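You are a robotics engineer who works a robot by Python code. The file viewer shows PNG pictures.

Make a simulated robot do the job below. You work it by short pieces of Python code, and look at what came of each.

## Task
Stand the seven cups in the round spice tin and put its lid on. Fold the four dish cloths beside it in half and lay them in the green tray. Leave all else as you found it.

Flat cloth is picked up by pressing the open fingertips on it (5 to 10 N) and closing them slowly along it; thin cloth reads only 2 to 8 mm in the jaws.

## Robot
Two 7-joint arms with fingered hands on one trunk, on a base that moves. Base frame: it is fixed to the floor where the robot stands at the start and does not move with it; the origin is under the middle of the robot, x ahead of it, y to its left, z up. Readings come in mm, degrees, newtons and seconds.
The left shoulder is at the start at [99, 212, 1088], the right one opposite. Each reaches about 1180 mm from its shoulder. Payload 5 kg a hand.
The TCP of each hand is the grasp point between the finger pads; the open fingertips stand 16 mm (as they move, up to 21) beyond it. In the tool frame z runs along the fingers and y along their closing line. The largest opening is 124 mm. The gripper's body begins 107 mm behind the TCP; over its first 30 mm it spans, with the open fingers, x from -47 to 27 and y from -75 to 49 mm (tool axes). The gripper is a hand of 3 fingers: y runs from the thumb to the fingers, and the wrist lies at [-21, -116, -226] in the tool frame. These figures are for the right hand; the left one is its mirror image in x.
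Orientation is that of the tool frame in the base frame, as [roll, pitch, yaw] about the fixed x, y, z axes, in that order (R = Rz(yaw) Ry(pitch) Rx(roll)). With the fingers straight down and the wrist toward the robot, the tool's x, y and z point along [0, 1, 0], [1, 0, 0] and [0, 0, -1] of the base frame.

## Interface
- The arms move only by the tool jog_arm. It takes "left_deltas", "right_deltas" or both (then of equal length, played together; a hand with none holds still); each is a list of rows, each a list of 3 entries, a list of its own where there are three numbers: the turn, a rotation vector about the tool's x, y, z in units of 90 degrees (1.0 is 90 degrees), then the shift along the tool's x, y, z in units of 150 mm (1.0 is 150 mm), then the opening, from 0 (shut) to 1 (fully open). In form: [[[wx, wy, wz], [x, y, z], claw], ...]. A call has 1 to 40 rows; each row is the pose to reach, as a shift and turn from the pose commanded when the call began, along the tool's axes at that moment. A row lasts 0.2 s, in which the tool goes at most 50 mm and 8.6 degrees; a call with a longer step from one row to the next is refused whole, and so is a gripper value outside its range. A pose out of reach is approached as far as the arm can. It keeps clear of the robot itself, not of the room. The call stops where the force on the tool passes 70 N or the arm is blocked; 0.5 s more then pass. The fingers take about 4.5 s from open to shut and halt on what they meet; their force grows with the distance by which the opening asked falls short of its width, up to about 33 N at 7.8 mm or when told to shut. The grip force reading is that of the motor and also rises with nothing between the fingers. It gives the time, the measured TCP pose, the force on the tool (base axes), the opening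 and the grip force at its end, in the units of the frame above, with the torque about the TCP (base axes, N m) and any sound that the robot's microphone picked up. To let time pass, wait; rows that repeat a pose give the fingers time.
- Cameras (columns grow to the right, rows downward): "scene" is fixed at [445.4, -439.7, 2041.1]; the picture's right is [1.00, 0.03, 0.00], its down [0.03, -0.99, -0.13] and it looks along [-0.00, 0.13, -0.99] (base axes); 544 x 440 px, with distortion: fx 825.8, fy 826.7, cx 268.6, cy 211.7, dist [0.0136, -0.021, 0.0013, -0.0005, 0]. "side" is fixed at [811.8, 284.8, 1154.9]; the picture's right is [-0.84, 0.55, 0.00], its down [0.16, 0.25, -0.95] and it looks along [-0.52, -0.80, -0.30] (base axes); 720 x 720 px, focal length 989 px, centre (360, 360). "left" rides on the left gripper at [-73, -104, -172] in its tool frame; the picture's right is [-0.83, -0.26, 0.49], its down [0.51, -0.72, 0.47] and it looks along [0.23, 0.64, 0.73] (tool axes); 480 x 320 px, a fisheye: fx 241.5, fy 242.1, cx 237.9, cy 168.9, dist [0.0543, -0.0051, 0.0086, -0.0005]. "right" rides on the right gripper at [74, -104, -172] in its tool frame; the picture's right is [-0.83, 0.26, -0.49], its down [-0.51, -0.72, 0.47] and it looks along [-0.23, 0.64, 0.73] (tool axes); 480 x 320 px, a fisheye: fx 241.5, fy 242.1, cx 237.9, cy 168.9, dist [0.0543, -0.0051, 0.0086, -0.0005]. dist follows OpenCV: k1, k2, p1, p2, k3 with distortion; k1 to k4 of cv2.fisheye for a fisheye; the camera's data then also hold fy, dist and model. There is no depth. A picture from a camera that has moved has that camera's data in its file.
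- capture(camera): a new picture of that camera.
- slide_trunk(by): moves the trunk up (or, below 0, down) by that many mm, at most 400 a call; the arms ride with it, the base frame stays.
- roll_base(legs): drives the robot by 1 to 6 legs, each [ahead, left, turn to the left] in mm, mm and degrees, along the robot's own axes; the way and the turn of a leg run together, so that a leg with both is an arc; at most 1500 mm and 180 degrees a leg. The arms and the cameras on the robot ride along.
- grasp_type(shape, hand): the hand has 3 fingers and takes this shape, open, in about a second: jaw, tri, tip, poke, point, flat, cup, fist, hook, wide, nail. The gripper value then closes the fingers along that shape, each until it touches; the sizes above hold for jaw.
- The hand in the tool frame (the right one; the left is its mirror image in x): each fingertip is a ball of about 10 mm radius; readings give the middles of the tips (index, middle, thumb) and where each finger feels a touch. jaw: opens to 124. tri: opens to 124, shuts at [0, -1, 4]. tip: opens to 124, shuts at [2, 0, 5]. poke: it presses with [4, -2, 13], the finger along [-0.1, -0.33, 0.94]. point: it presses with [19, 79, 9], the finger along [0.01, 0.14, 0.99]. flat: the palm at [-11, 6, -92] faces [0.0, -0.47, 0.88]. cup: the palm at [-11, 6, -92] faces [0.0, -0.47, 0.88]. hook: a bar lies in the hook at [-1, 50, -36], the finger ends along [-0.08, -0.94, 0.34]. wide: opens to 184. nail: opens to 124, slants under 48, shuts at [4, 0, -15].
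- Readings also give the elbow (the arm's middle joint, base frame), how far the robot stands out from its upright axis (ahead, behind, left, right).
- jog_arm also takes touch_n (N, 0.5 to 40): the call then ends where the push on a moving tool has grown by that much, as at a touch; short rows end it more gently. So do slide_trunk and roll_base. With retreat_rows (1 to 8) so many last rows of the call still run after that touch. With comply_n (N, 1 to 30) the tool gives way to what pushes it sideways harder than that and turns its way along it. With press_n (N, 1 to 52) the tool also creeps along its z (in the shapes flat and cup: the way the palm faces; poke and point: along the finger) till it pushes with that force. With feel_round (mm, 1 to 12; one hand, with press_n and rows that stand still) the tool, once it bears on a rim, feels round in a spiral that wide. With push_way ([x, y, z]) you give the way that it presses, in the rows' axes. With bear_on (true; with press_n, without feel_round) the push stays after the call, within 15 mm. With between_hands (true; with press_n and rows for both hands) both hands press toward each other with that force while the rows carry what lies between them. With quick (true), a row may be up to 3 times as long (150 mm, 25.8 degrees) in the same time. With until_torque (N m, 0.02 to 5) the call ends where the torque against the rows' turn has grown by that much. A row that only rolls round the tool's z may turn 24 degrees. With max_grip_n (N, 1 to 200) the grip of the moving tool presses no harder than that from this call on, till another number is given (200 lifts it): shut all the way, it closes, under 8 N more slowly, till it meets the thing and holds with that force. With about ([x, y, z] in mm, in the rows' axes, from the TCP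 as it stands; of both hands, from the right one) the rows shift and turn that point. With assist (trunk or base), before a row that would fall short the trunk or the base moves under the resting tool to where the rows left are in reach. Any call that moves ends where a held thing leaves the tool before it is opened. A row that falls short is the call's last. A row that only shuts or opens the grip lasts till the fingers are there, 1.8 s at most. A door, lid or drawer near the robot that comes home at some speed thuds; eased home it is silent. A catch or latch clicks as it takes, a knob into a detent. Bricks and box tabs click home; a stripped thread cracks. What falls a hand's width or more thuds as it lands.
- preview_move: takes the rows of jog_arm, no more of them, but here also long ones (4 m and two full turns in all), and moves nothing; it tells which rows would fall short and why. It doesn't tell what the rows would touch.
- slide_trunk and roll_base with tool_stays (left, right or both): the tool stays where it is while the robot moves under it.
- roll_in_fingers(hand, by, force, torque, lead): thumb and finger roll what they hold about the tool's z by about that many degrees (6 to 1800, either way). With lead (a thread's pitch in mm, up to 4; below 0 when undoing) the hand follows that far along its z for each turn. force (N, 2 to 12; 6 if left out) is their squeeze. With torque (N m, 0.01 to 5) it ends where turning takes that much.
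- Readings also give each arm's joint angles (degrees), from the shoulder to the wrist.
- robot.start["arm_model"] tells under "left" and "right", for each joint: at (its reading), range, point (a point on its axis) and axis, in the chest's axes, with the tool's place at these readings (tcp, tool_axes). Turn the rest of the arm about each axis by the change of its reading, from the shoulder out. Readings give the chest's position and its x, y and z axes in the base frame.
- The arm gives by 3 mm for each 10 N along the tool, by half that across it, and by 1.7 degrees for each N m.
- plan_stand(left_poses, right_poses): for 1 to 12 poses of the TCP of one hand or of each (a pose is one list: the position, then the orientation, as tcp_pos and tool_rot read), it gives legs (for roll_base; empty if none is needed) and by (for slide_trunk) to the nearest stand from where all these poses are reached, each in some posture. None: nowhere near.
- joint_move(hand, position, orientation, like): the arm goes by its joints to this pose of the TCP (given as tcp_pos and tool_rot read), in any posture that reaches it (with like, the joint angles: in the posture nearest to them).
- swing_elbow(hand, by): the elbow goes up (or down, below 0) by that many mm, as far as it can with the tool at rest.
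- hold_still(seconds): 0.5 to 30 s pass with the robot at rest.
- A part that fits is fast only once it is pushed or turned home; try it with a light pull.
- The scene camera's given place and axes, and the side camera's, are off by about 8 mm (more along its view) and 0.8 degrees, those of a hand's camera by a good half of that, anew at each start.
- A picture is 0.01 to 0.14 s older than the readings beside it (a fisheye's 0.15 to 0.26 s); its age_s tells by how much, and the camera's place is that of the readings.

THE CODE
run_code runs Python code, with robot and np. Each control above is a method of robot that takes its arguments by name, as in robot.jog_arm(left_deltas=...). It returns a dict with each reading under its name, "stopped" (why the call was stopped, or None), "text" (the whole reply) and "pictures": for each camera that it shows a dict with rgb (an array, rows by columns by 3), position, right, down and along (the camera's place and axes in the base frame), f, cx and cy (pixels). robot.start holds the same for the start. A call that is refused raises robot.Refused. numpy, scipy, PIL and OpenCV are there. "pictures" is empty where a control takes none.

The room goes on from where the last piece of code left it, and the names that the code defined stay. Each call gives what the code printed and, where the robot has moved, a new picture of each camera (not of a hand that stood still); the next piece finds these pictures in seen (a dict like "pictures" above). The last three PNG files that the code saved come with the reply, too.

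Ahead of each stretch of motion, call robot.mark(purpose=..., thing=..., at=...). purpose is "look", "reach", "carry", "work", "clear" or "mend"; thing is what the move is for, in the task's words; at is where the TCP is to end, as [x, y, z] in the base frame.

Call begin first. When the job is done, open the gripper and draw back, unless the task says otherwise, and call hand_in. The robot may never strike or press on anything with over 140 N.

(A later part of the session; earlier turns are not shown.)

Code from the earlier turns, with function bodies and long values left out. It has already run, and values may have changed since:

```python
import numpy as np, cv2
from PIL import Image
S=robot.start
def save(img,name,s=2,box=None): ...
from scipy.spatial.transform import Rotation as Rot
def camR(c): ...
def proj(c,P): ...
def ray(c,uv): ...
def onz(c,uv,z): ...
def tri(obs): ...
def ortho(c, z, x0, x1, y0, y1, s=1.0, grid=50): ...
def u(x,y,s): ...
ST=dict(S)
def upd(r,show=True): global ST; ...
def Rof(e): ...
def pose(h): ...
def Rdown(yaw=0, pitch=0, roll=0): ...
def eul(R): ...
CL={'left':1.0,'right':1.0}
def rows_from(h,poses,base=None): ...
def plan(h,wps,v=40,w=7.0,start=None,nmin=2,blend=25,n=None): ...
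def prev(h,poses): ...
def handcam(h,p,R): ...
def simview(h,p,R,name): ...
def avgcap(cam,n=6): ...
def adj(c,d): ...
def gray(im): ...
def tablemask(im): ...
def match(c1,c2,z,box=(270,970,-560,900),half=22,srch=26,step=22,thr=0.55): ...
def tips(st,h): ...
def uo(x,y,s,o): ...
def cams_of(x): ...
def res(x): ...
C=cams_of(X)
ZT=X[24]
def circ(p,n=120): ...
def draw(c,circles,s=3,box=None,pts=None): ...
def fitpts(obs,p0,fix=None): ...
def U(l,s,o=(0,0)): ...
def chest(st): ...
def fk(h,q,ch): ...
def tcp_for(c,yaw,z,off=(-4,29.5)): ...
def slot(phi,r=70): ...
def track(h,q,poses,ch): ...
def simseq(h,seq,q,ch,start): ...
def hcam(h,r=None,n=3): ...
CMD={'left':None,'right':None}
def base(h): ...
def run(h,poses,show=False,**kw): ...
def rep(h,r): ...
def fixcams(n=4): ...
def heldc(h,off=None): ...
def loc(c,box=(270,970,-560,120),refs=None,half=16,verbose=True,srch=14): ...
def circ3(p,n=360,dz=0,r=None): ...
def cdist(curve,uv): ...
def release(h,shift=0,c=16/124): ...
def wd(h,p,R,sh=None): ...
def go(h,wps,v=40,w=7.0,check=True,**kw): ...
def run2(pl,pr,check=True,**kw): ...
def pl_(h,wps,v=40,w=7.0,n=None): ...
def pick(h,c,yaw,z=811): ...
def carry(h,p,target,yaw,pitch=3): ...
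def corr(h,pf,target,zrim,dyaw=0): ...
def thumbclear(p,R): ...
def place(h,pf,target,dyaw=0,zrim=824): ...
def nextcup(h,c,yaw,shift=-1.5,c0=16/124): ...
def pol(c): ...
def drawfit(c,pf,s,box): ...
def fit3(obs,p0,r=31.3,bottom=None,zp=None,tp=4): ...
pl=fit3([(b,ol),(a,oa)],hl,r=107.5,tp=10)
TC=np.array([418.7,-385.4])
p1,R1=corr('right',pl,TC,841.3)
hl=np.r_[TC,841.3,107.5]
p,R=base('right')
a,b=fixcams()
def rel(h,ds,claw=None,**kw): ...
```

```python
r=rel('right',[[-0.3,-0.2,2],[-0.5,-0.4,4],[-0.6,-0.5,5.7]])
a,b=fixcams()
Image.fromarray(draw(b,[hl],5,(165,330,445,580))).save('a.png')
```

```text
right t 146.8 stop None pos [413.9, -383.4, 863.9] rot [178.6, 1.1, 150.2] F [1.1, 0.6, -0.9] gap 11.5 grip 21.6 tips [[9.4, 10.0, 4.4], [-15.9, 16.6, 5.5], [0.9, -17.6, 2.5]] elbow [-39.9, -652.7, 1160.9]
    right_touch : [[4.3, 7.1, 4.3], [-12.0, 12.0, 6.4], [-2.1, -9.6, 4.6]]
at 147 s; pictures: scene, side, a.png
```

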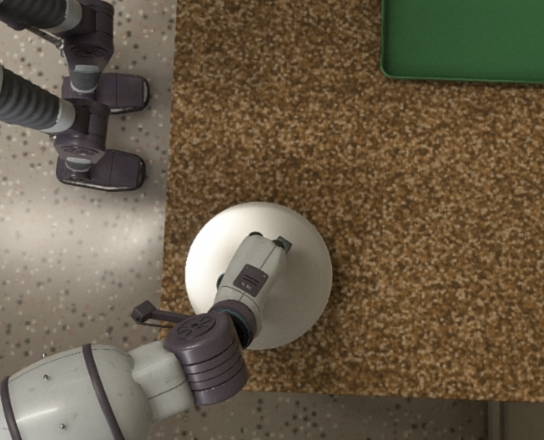

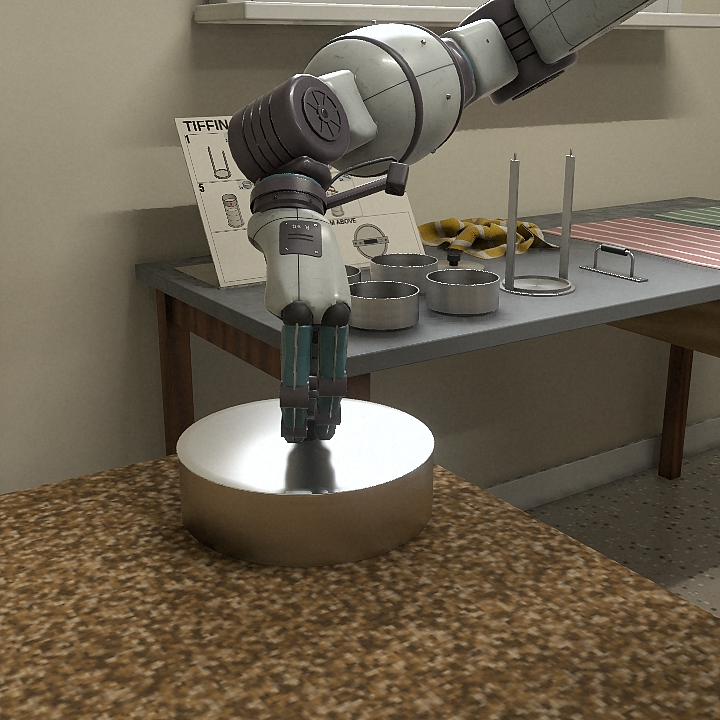

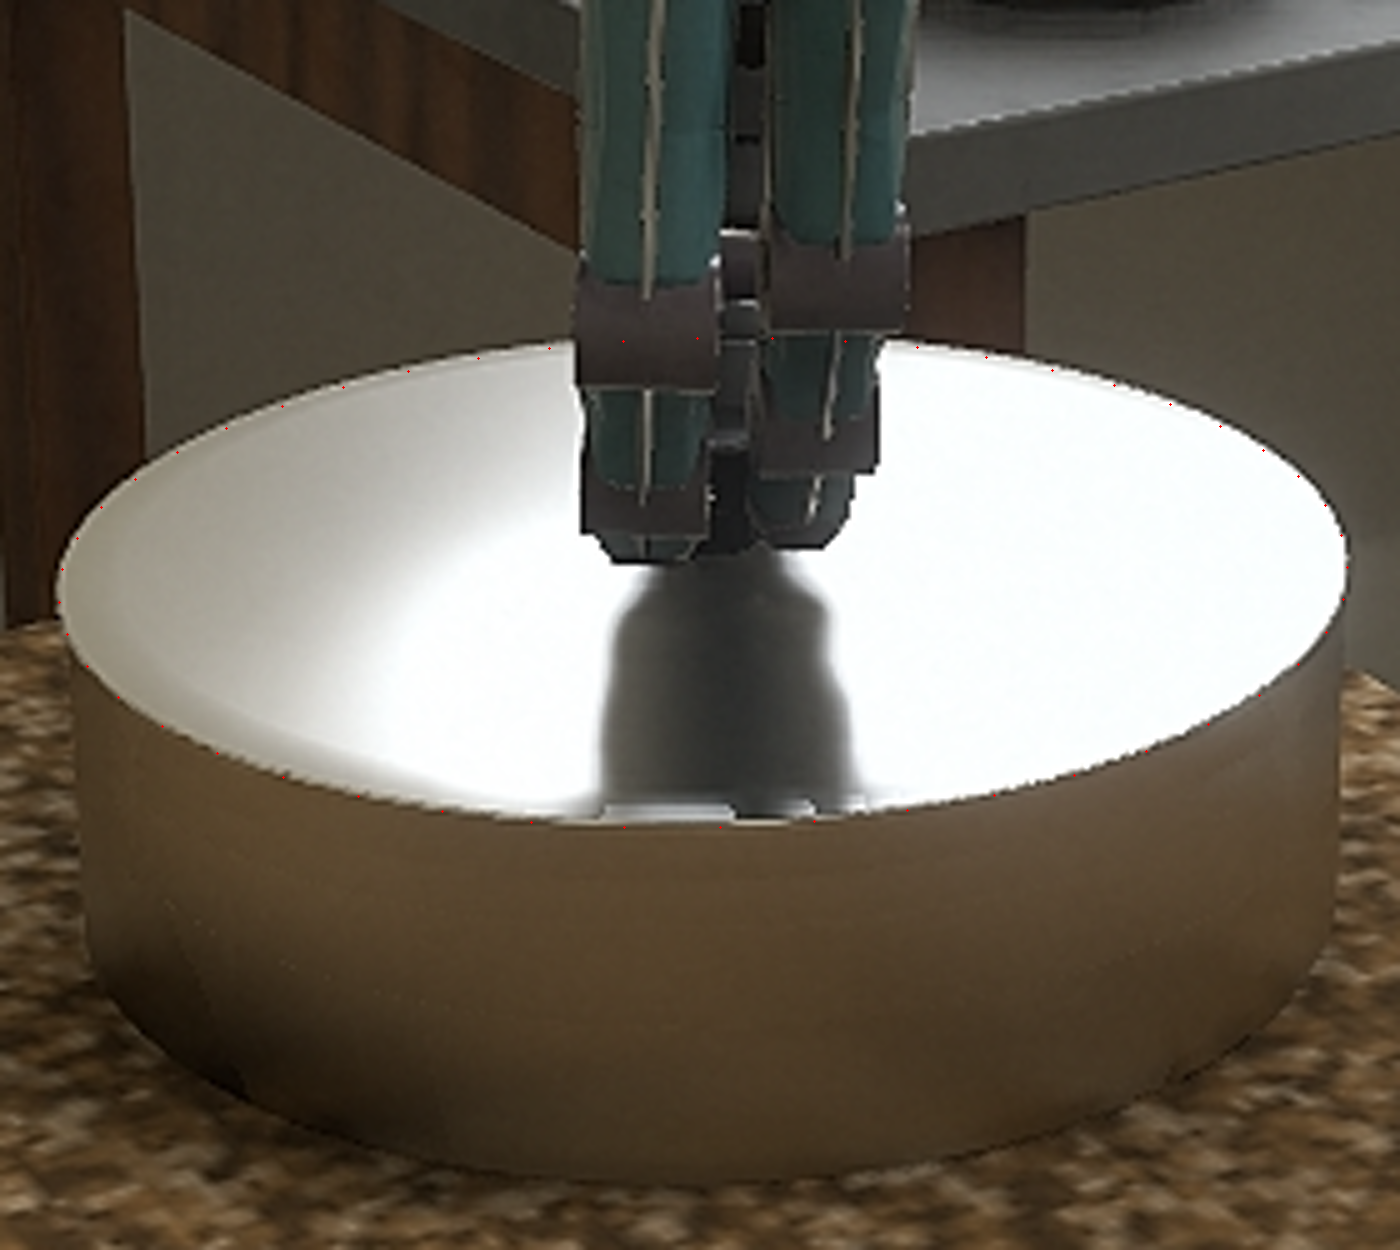

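```python
r=rel('right',[[0.1,0,1],[0.2,0.1,2.0]])
a,b=fixcams()
Image.fromarray(draw(b,[hl],5,(165,330,445,580))).save('a.png')
```

```text
right t 147.3 stop None pos [413.9, -383.5, 864.2] rot [178.6, 1.0, 150.2] F [0.0, 0.4, -6.2] gap 11.5 grip 21.5 tips [[9.4, 10.0, 4.4], [-15.9, 16.6, 5.5], [-0.6, -18.2, 2.3]] elbow [-39.9, -652.7, 1160.9]
    right_touch : [[4.0, 5.6, 3.2], [-11.9, 10.8, 6.0], [-2.0, -9.3, 3.5]]
at 147 s; pictures: scene, side, a.png
```

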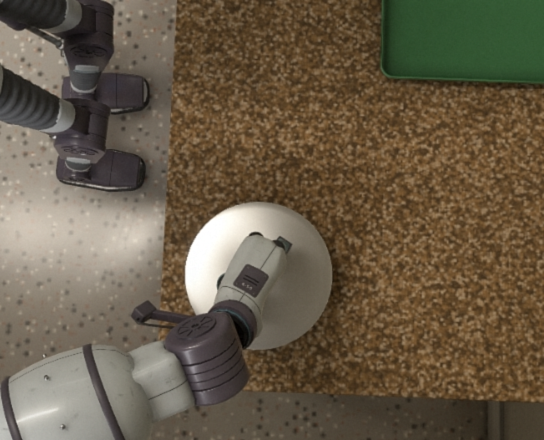

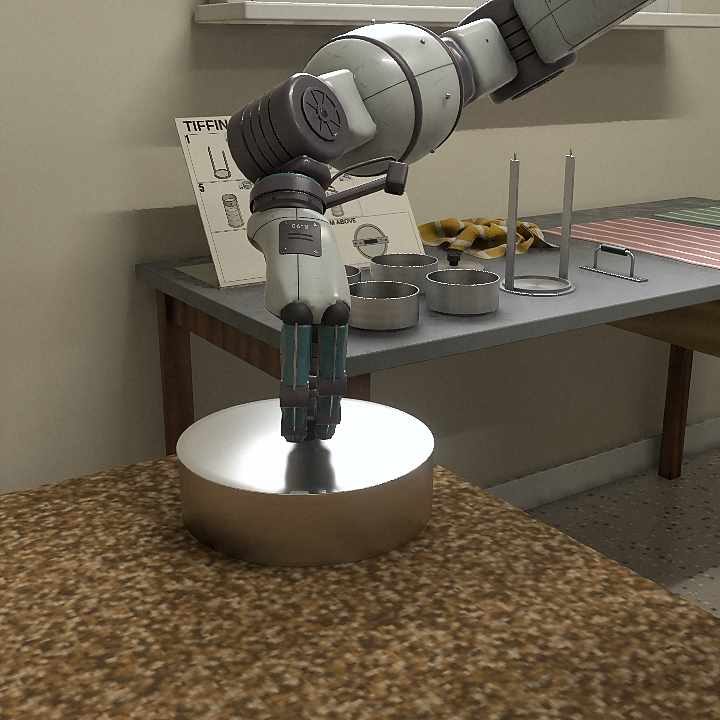

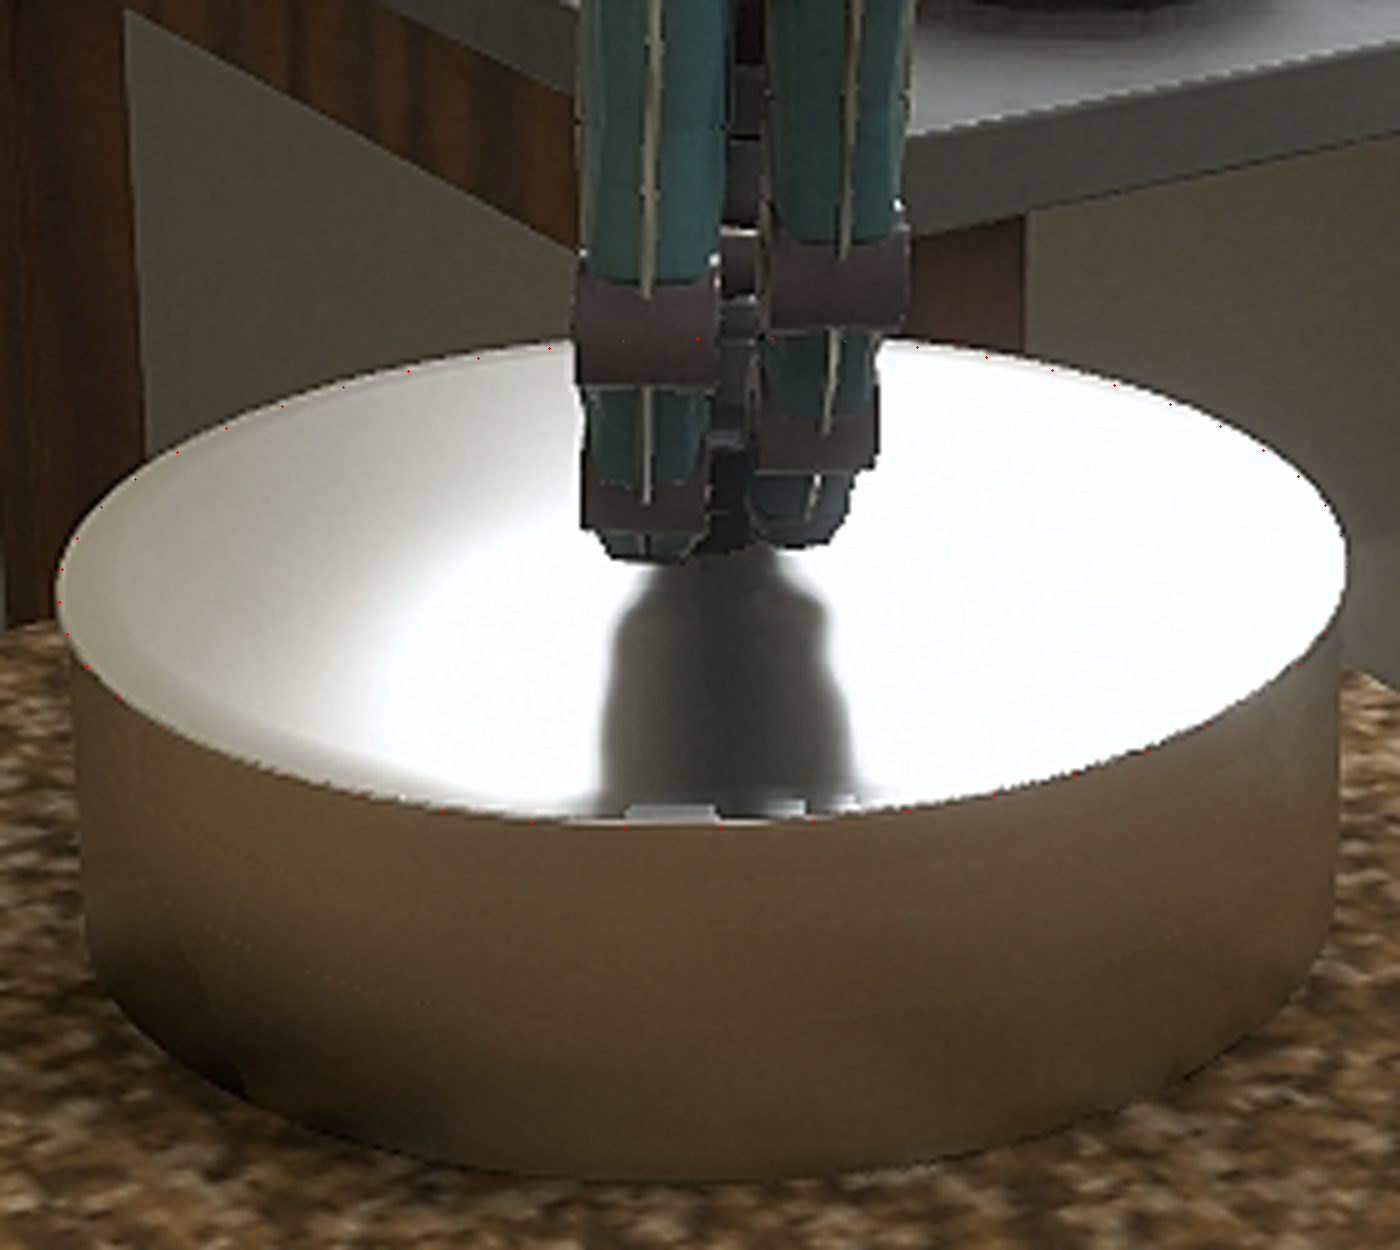

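```python
Image.fromarray(ortho(C['l1'],ZT,250,1030,150,920,1.6,50)).save('a.png')
# tray corners (rim) from two views
print(tri([(C['sc'],(384,76)),(C['l1'],(0,0))][:1]+[(C['l0'],u(835,950,3))])[0])
for z in (800,805,810):
    print(z,'l1 near-left',onz(C['l1'],u(1240,450,3),z),'far-left',onz(C['l1'],u(1152,125,3),z),'sc near-right',onz(C['sc'],(382,77),z),'sc',onz(C['sc'],(540,83),z),'l0 far-right',onz(C['l0'],u(688,492,3),z))
print('table far',onz(C['l1'],u(1000,135,3),ZT),onz(C['l1'],u(590,235,3),ZT),onz(C['l0'],u(1000,268,3),ZT))
cl_now=loc(hcam('left'),box=(270,970,-560,300))
Image.fromarray(ortho(cl_now,805,500,1030,-150,350,2,50)).save('b.png')
```

```text
[605.1 -67.2 795.3]
800 l1 near-left [603.1 259.4 800. ] far-left [931.4 258.9 800. ] sc near-right [600.7 -70.9 800. ] sc [846.8 -72.6 800. ] l0 far-right [920.5 -73.8 800. ]
805 l1 near-left [601.1 260.8 805. ] far-left [926.3 260.3 805. ] sc near-right [600.1 -72.4 805. ] sc [845.2 -74.1 805. ] l0 far-right [915.8 -75.6 805. ]
810 l1 near-left [599.1 262.2 810. ] far-left [921.1 261.7 810. ] sc near-right [599.4 -73.9 810. ] sc [843.5 -75.6 810. ] l0 far-right [911.2 -77.4 810. ]
table far [970.7 403.5 780.1] [972.9 894.7 780.1] [ 964.8 -354.2  780.1]
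loc n 245 dpos [-2.5  1.1 -0.6] drot [0.01, -0.13, -0.0] rms 0.08
loc n 241 dpos [ 0.1 -0.1  0.2] drot [0.01, -0.0, -0.02] rms 0.07
at 147 s; pictures: a.png, b.png
```

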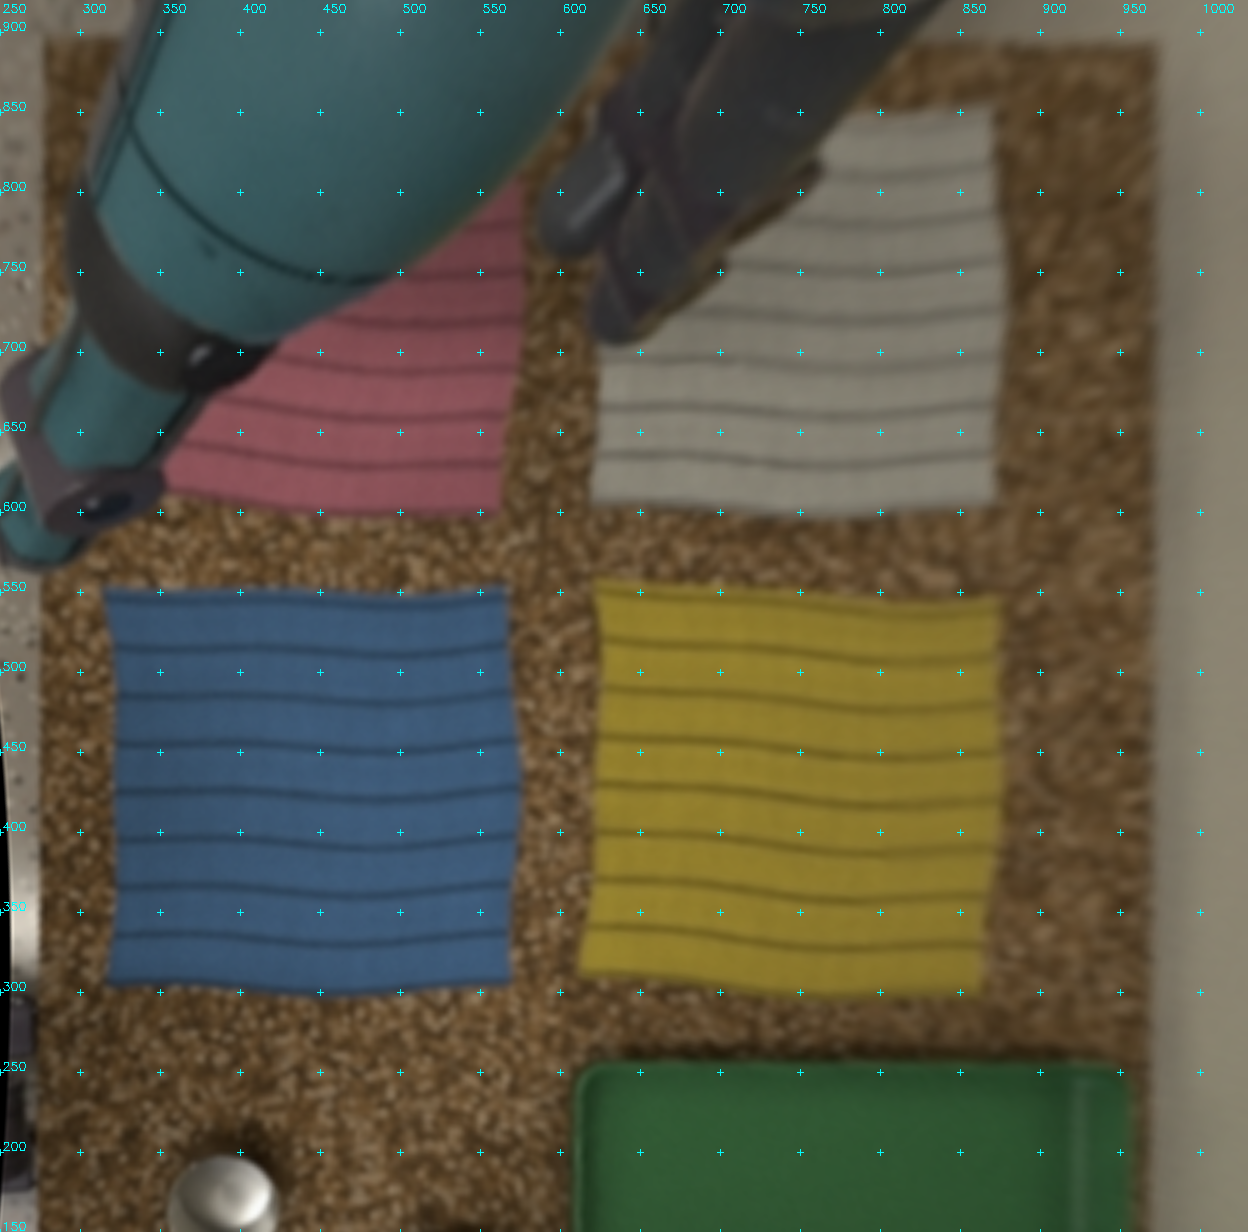

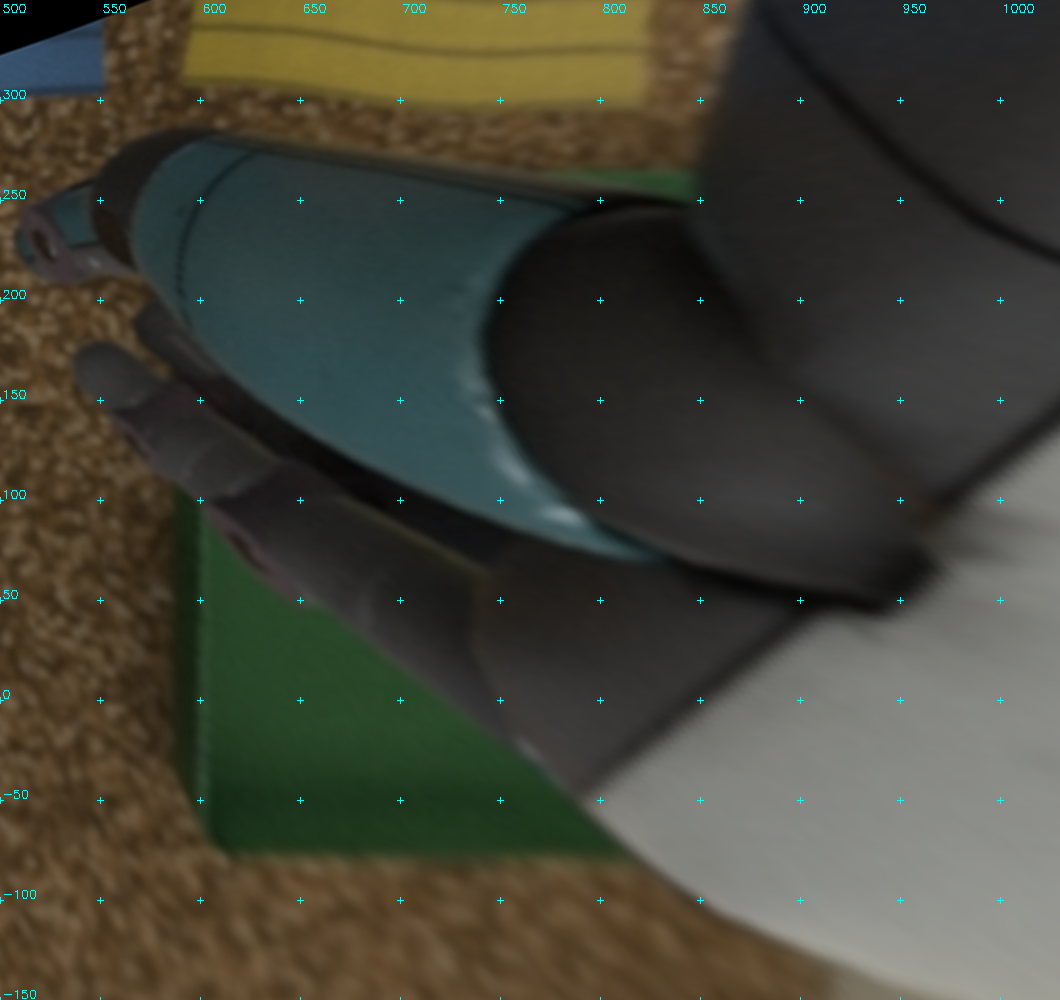

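```python
robot.mark(purpose='clear',thing='lid',at=[414,-383,910])
r=rel('right',[[0,0,-1.5],[0,0,-2],[0,0,-2],[0,0,-2]],claw=40/124)
q,R=base('right')
HS=95; TOE=4
def pair(xc,yc,z,pitch=0,yaw=0,hs=None):
    hs=hs or HS; Rz=Rot.from_euler('z',yaw,degrees=True)
    return ((np.array([xc,yc,z])+Rz.apply([0,hs,0]),Rdown(yaw-TOE,pitch)),(np.array([xc,yc,z])+Rz.apply([0,-hs,0]),Rdown(yaw+TOE,pitch)))
(lp,lR),(rp,rR)=pair(475,36,880)
OP=50/124
robot.mark(purpose='reach',thing='blue dish cloth',at=[445,331,797])
pr=pl_('right',[(q+[0,0,30],None,40/124,16),(q+[10,30,52],None,OP,25),(rp,rR,OP)],v=34,w=6)
pl2=pl_('left',[(lp,lR,OP)],n=len(pr))
r=run2(pl2,pr)
LP=[];RP=[]
for xc,yc,z,pt in [(445,426,797,0),(470,426,925,0),(746,427,797,0),(443,727,797,0),(460,727,925,0),(748,727,797,0),(748,727,925,0),(900,94,900,15),(790,94,810,28),(650,94,810,28)]:
    (lp,lR),(rp,rR)=pair(xc,yc,z,pt); LP.append(lp.tolist()+eul(lR)); RP.append(rp.tolist()+eul(rR))
    print((xc,yc,z),round(wd('left',lp,lR,np.array([10,602,1332]))),round(wd('right',rp,rR,np.array([10,178,1332]))))
print(robot.plan_stand(left_poses=LP,right_poses=RP)['text'])
qq=np.array(ST['left_joint angles']); qq[3]=2; pts=fk('left',qq,chest(ST))[2]; print('max',np.linalg.norm(pts[5]-pts[1]))
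```

```text
right t 148.6 stop None pos [413.5, -383.6, 863.9] rot [178.6, 1.1, 150.2] F [0.0, 0.1, 0.6] gap 36.1 grip 0.0 tips [[8.8, 26.7, 3.5], [-16.4, 28.7, 5.2], [0.3, -30.4, 3.3]] elbow [-40.0, -652.9, 1161.9]
    left_mean force : [-0.07, 0.13, -0.14]
    right_mean force : [-0.02, 0.28, 0.22]
    right_touch : [None, None, [4.7, -34.3, 15.9]]
left t 152.1 stop None pos [473.3, 131.2, 880.2] rot [179.9, 0.1, 85.9] F [0.0, 0.0, 0.1] gap 48.6 grip 0.0 tips [[-7.7, 35.1, 4.0], [16.6, 34.8, 5.5], [0.4, -34.8, 2.9]] elbow [243.0, 589.0, 1114.9]
right pos [475.3, -59.0, 879.9] rot [179.9, -0.2, 93.9] F [-0.2, -0.1, 0.2] gap 48.8 grip 0.1 tips [[9.3, 33.9, 4.7], [-16.6, 35.1, 4.8], [0.8, -35.7, 3.3]] elbow [104.1, -372.9, 884.1]
(445, 426, 797) 448 462
(470, 426, 925) 394 409
(746, 427, 797) 696 705
(443, 727, 797) 509 615
(460, 727, 925) 456 571
(748, 727, 797) 739 816
(748, 727, 925) 696 776
(900, 94, 900) 851 790
(790, 94, 810) 783 719
(650, 94, 810) 687 613
legs: [[-75.0, 450.0, 0.0]]
by: -100.0
max 921.1186756704867
at 152 s; pictures: scene, right, left, side
```

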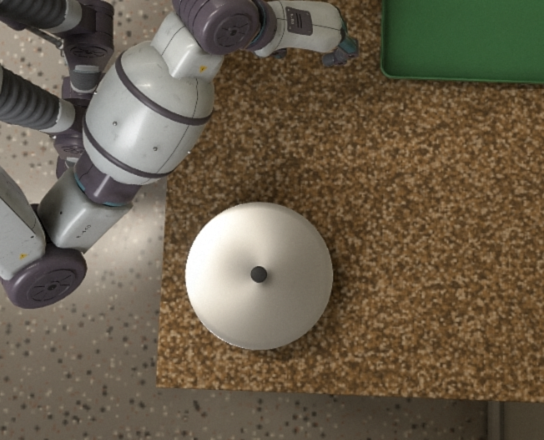

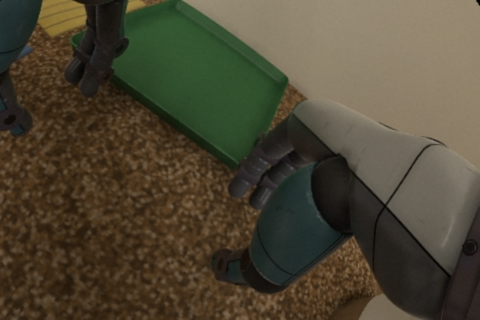

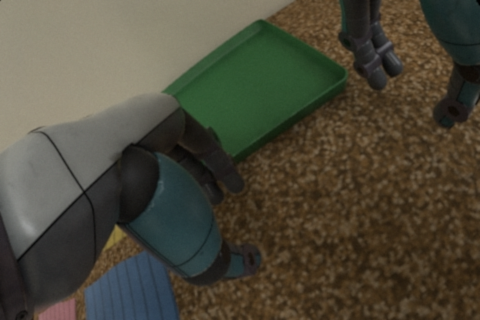

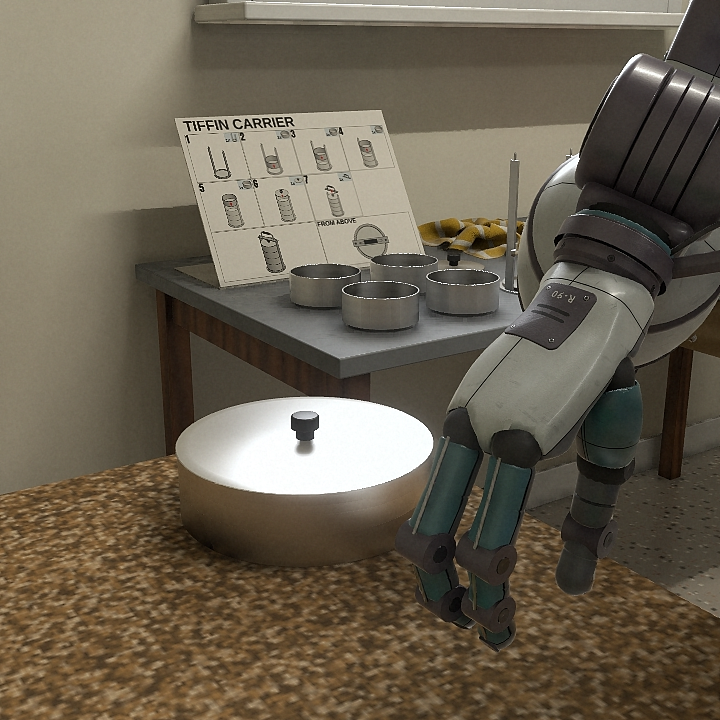

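```python
r=upd(robot.roll_base(legs=[[-30,392,0]]))
CMD={'left':None,'right':None}
def both(name,z=ZT,box=(270,970,-100,900),s=1.0,n=3):
    cl=hcam('left',n=n); cr=hcam('right',n=n)
    im=np.concatenate([ortho(cl,z,*box,s,50),ortho(cr,z,*box,s,50)],1)
    Image.fromarray(im).save(name); return cl,cr
cl_,cr_=both('a.png',box=(280,640,250,600),s=2)
```

```text
clock: 156.5
left_tcp_pos: [444.1, 522.9, 880.1]
left_tool_rot: [179.9, 0.1, 85.9]
left_contact_force: [0.1, 0.1, 0.0]
left_torque: [-0.02, 0.02, 0.0]
left_finger_gap: 48.6
left_grasp_force: 0.0
left_shape: jaw
left_fingertips: [[-7.7, 35.1, 4.0], [16.6, 34.8, 5.5], [0.4, -34.8, 2.9]]
left_joint angles: [58.2, 56.0, -75.2, 138.6, 17.0, -81.9, 76.5]
left_elbow: [213.1, 979.9, 1114.9]
right_tcp_pos: [446.2, 332.5, 879.9]
right_tool_rot: [179.9, -0.1, 94.0]
right_contact_force: [-0.1, 0.0, 0.0]
right_torque: [-0.02, -0.02, -0.01]
right_finger_gap: 48.8
right_grasp_force: 0.0
right_shape: jaw
right_fingertips: [[9.3, 33.9, 4.7], [-16.6, 35.1, 4.8], [0.8, -35.7, 3.3]]
right_joint angles: [21.2, 22.2, -34.5, 136.2, -0.6, -95.8, 37.0]
right_elbow: [74.2, 17.0, 883.9]
trunk travel left (down, up): [-516.0, 47.0]
robot x, y, heading: [-31.1, 391.7, -0.2]
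stands out: [560.0, 260.0, 670.0, 460.0]
chest position: [-7.9, 391.4, 1337.2]
chest axes: [[0.9568, 0.0001, -0.2908], [-0.0002, 1.0, -0.0003], [0.2908, 0.0004, 0.9568]]
at 156 s; pictures: scene, right, left, side, a.png
```

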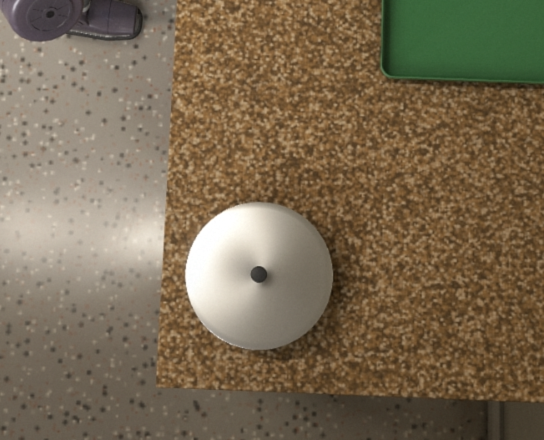

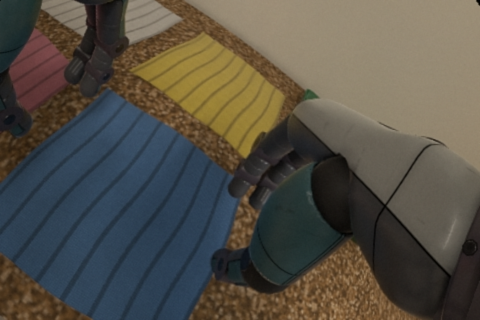

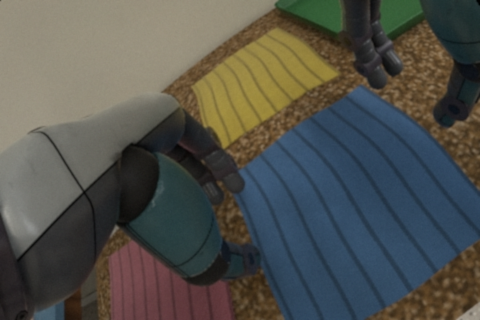

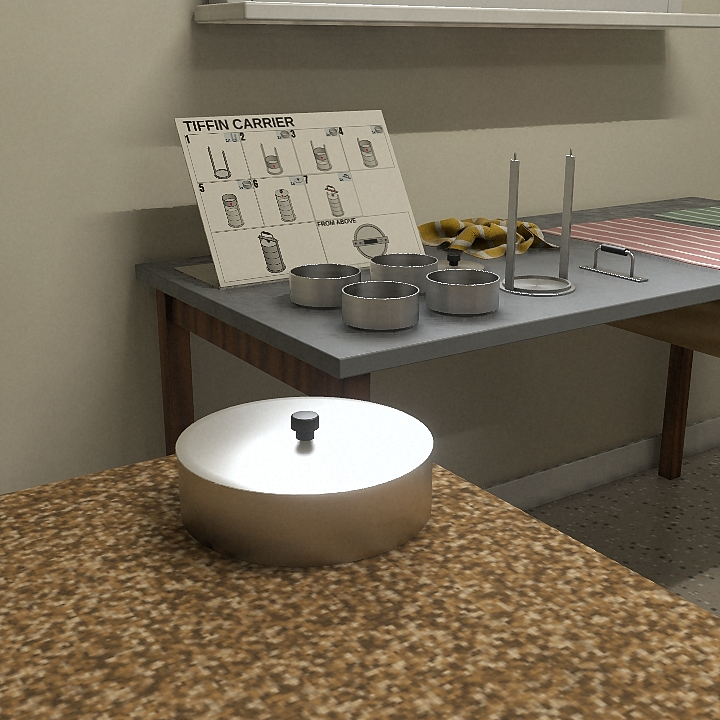

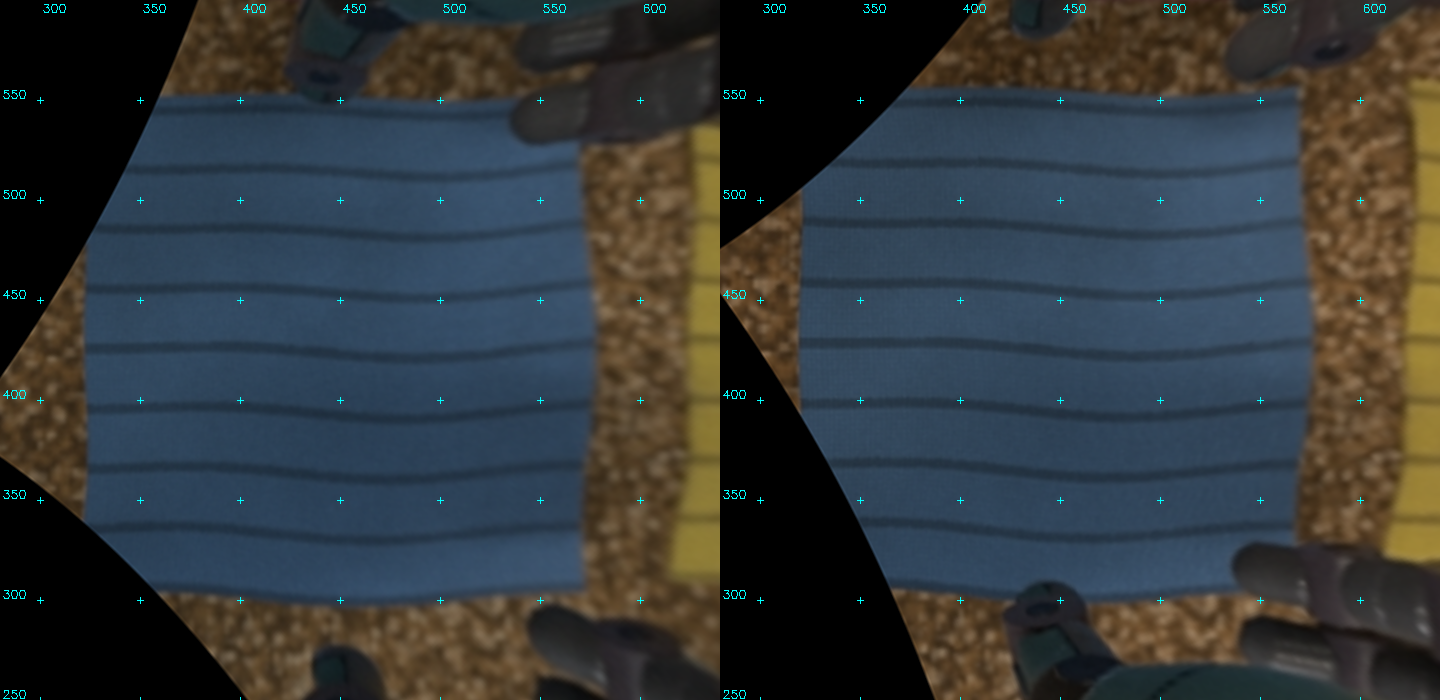

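```python
def go2(wl,wr,v=40,w=7.0,**kw):
    a_=pl_('left',wl,v,w); b_=pl_('right',wr,v,w); n=max(len(a_),len(b_))
    return run2(pl_('left',wl,v,w,n=n),pl_('right',wr,v,w,n=n),**kw)
def gop(wps,v=40,w=7.0,**kw):
    """wps: (pair, claw[, v])"""
    return go2([(x[0][0][0],x[0][0][1])+tuple(x[1:]) for x in wps],[(x[0][1][0],x[0][1][1])+tuple(x[1:]) for x in wps],v,w,**kw)
def still2(claws,**kw):
    d=[[[0,0,0],[0,0,0],float(c)] for c in claws]
    r=robot.jog_arm(left_deltas=d,right_deltas=d,**kw); upd(r,False)
    for h in('left','right'): CL[h]=claws[-1]; CMD[h]=None
    show2(r); return r
def show2(r):
    print('t',r['clock'],'stop',r['stopped'])
    for h in('left','right'):
        print(' ',h,*[f"{k} {r.get(h+'_'+k)}" for k in('tcp_pos','tool_rot','contact_force','torque','finger_gap','grasp_force','fingertips','touch')])
    for k,v in r.items():
        if k not in S and 'joints allow' not in k and 'touch' not in k and 'mean' not in k: print('   ',k,':',v)
robot.mark(purpose='reach',thing='blue dish cloth',at=[445,331,798])
r=gop([(pair(445,425.5,805,0.3),OP)],v=22)
r=still2([OP]*6,press_n=7)
```

```text
left t 158.0 stop None pos [445.1, 520.3, 804.7] rot [-180.0, 0.0, 85.9] F [0.0, 0.2, 0.1] gap 48.6 grip 0.2 tips [[-7.7, 35.1, 4.0], [16.6, 34.8, 5.5], [0.4, -34.8, 2.9]] elbow [201.1, 970.1, 1087.7]
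right pos [445.2, 329.9, 805.3] rot [179.9, -0.1, 93.9] F [-0.2, 0.1, -0.1] gap 48.8 grip 0.1 tips [[9.3, 33.9, 4.7], [-16.6, 35.1, 4.8], [0.8, -35.7, 3.3]] elbow [34.1, 4.9, 885.0]
t 159.7 stop None
  left tcp_pos [445.5, 520.4, 797.5] tool_rot [179.6, 0.0, 85.9] contact_force [0.8, 2.1, 7.5] torque [0.04, -0.16, 0.01] finger_gap 50.2 grasp_force 0.0 fingertips [[-7.7, 33.9, 5.0], [16.0, 33.8, 5.1], [1.3, -36.9, 3.2]] touch [[-13.3, 36.1, 15.6], None, [-4.0, -40.6, 16.2]]
  right tcp_pos [444.8, 330.4, 798.7] tool_rot [179.9, -0.3, 93.9] contact_force [0.4, -0.2, 8.8] torque [-0.03, 0.3, -0.02] finger_gap 49.2 grasp_force 0.1 fingertips [[9.3, 33.9, 4.7], [-16.6, 35.1, 4.8], [-0.4, -34.5, 4.1]] touch [None, None, [5.0, -40.5, 15.5]]
at 160 s; pictures: scene, right, left, side
```

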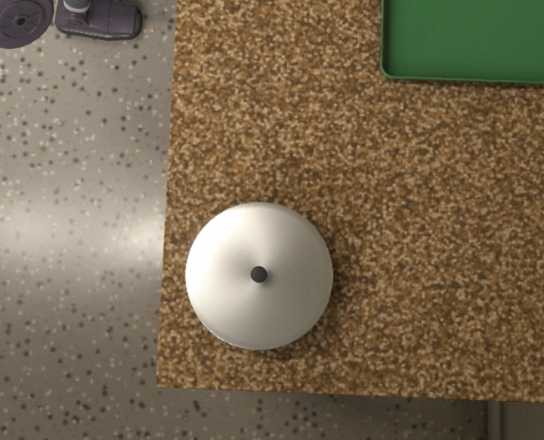

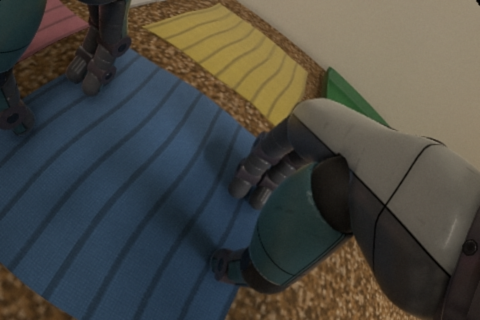

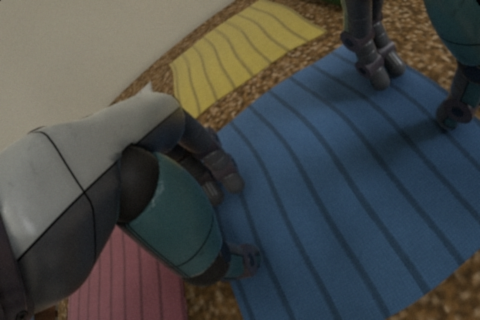

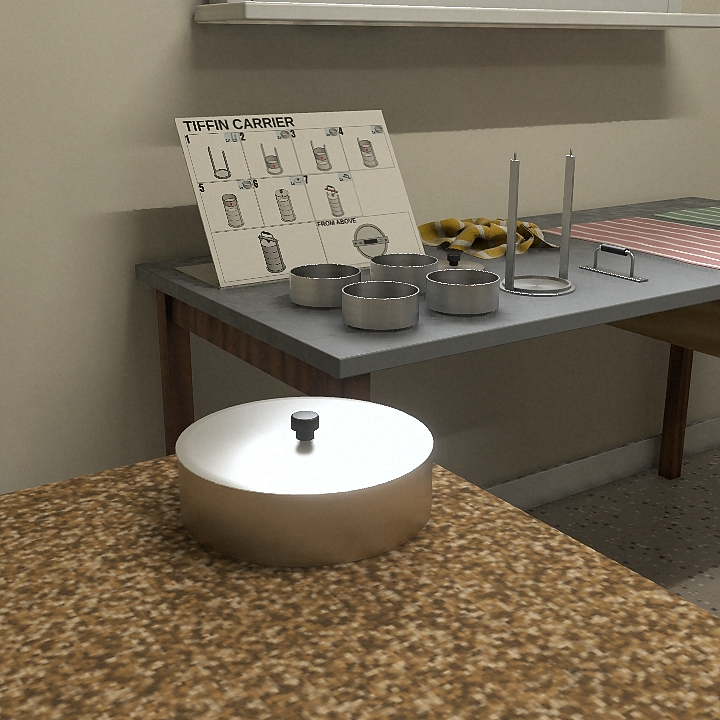

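```python
def tilt2(dl,dr,claws,**kw):
    n=len(claws)
    mk=lambda d:[[[d[0]/90*min(1,(i+1)/2),d[1]/90*min(1,(i+1)/2),0],[0,0,0],float(c)] for i,c in enumerate(claws)]
    r=robot.jog_arm(left_deltas=mk(dl),right_deltas=mk(dr),**kw); upd(r,False)
    for h in('left','right'): CL[h]=claws[-1]; CMD[h]=None
    show2(r); return r
robot.mark(purpose='work',thing='blue dish cloth',at=[445,331,798])
r=tilt2((-0.2,0),(0.9,0),[OP]*3,press_n=7)
```

```text
t 160.6 stop None
  left tcp_pos [445.3, 520.9, 798.0] tool_rot [179.6, -0.1, 86.0] contact_force [1.4, 2.2, 6.7] torque [0.06, -0.01, 0.02] finger_gap 48.6 grasp_force 0.0 fingertips [[-9.1, 35.5, 5.1], [15.2, 34.9, 5.1], [-0.1, -34.7, 3.4]] touch [None, None, [-5.1, -40.3, 17.3]]
  right tcp_pos [445.2, 330.1, 798.5] tool_rot [-179.6, -0.3, 93.8] contact_force [0.7, -0.7, 6.5] torque [-0.01, -0.17, -0.09] finger_gap 49.6 grasp_force 0.0 fingertips [[8.5, 33.4, 4.7], [-15.1, 33.4, 4.3], [0.9, -35.8, 4.5]] touch [[13.6, 35.2, 15.4], None, [5.6, -40.5, 16.3]]
at 161 s; pictures: scene, side
```

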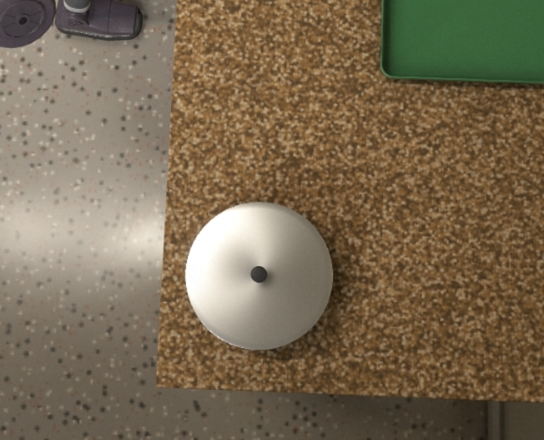

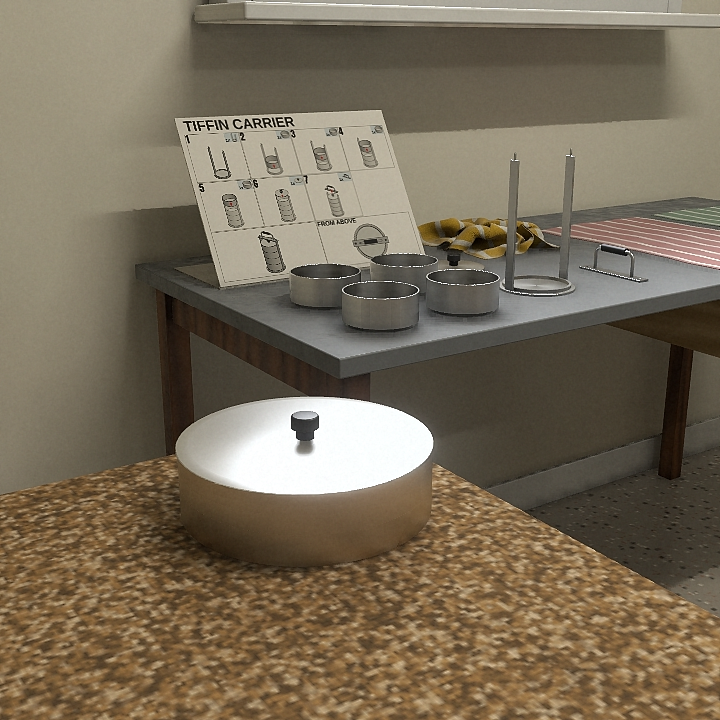

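```python
cl=[OP]+list(np.linspace(OP,0,14)[1:])+[0,0]
r=tilt2((0,0),(-0.2,0),cl,press_n=7,max_grip_n=20)
cl_=hcam('left'); cr_=hcam('right')
save(cl_['rgb'],'a.png',3); save(cr_['rgb'],'b.png',3)
```

```text
t 168.9 stop None
  left tcp_pos [445.1, 520.3, 796.3] tool_rot [179.3, 0.1, 85.9] contact_force [0.0, 1.5, 8.2] torque [-0.09, -0.11, 0.04] finger_gap 8.7 grasp_force 20.0 fingertips [[-8.7, 11.5, 3.7], [15.0, 12.2, 2.9], [-0.9, -7.2, 2.3]] touch [[-14.1, 12.3, 15.9], None, [-5.7, -11.0, 14.9]]
  right tcp_pos [444.3, 331.1, 797.1] tool_rot [-179.8, -0.5, 94.0] contact_force [-1.2, 1.3, 8.9] torque [0.1, -0.02, 0.05] finger_gap 8.2 grasp_force 19.9 fingertips [[8.6, 10.9, 4.2], [-14.6, 11.6, 3.4], [0.5, -8.7, 2.3]] touch [[12.5, 11.4, 14.6], None, [4.9, -11.8, 15.2]]
at 169 s; pictures: scene, right, left, side, a.png, b.png
```

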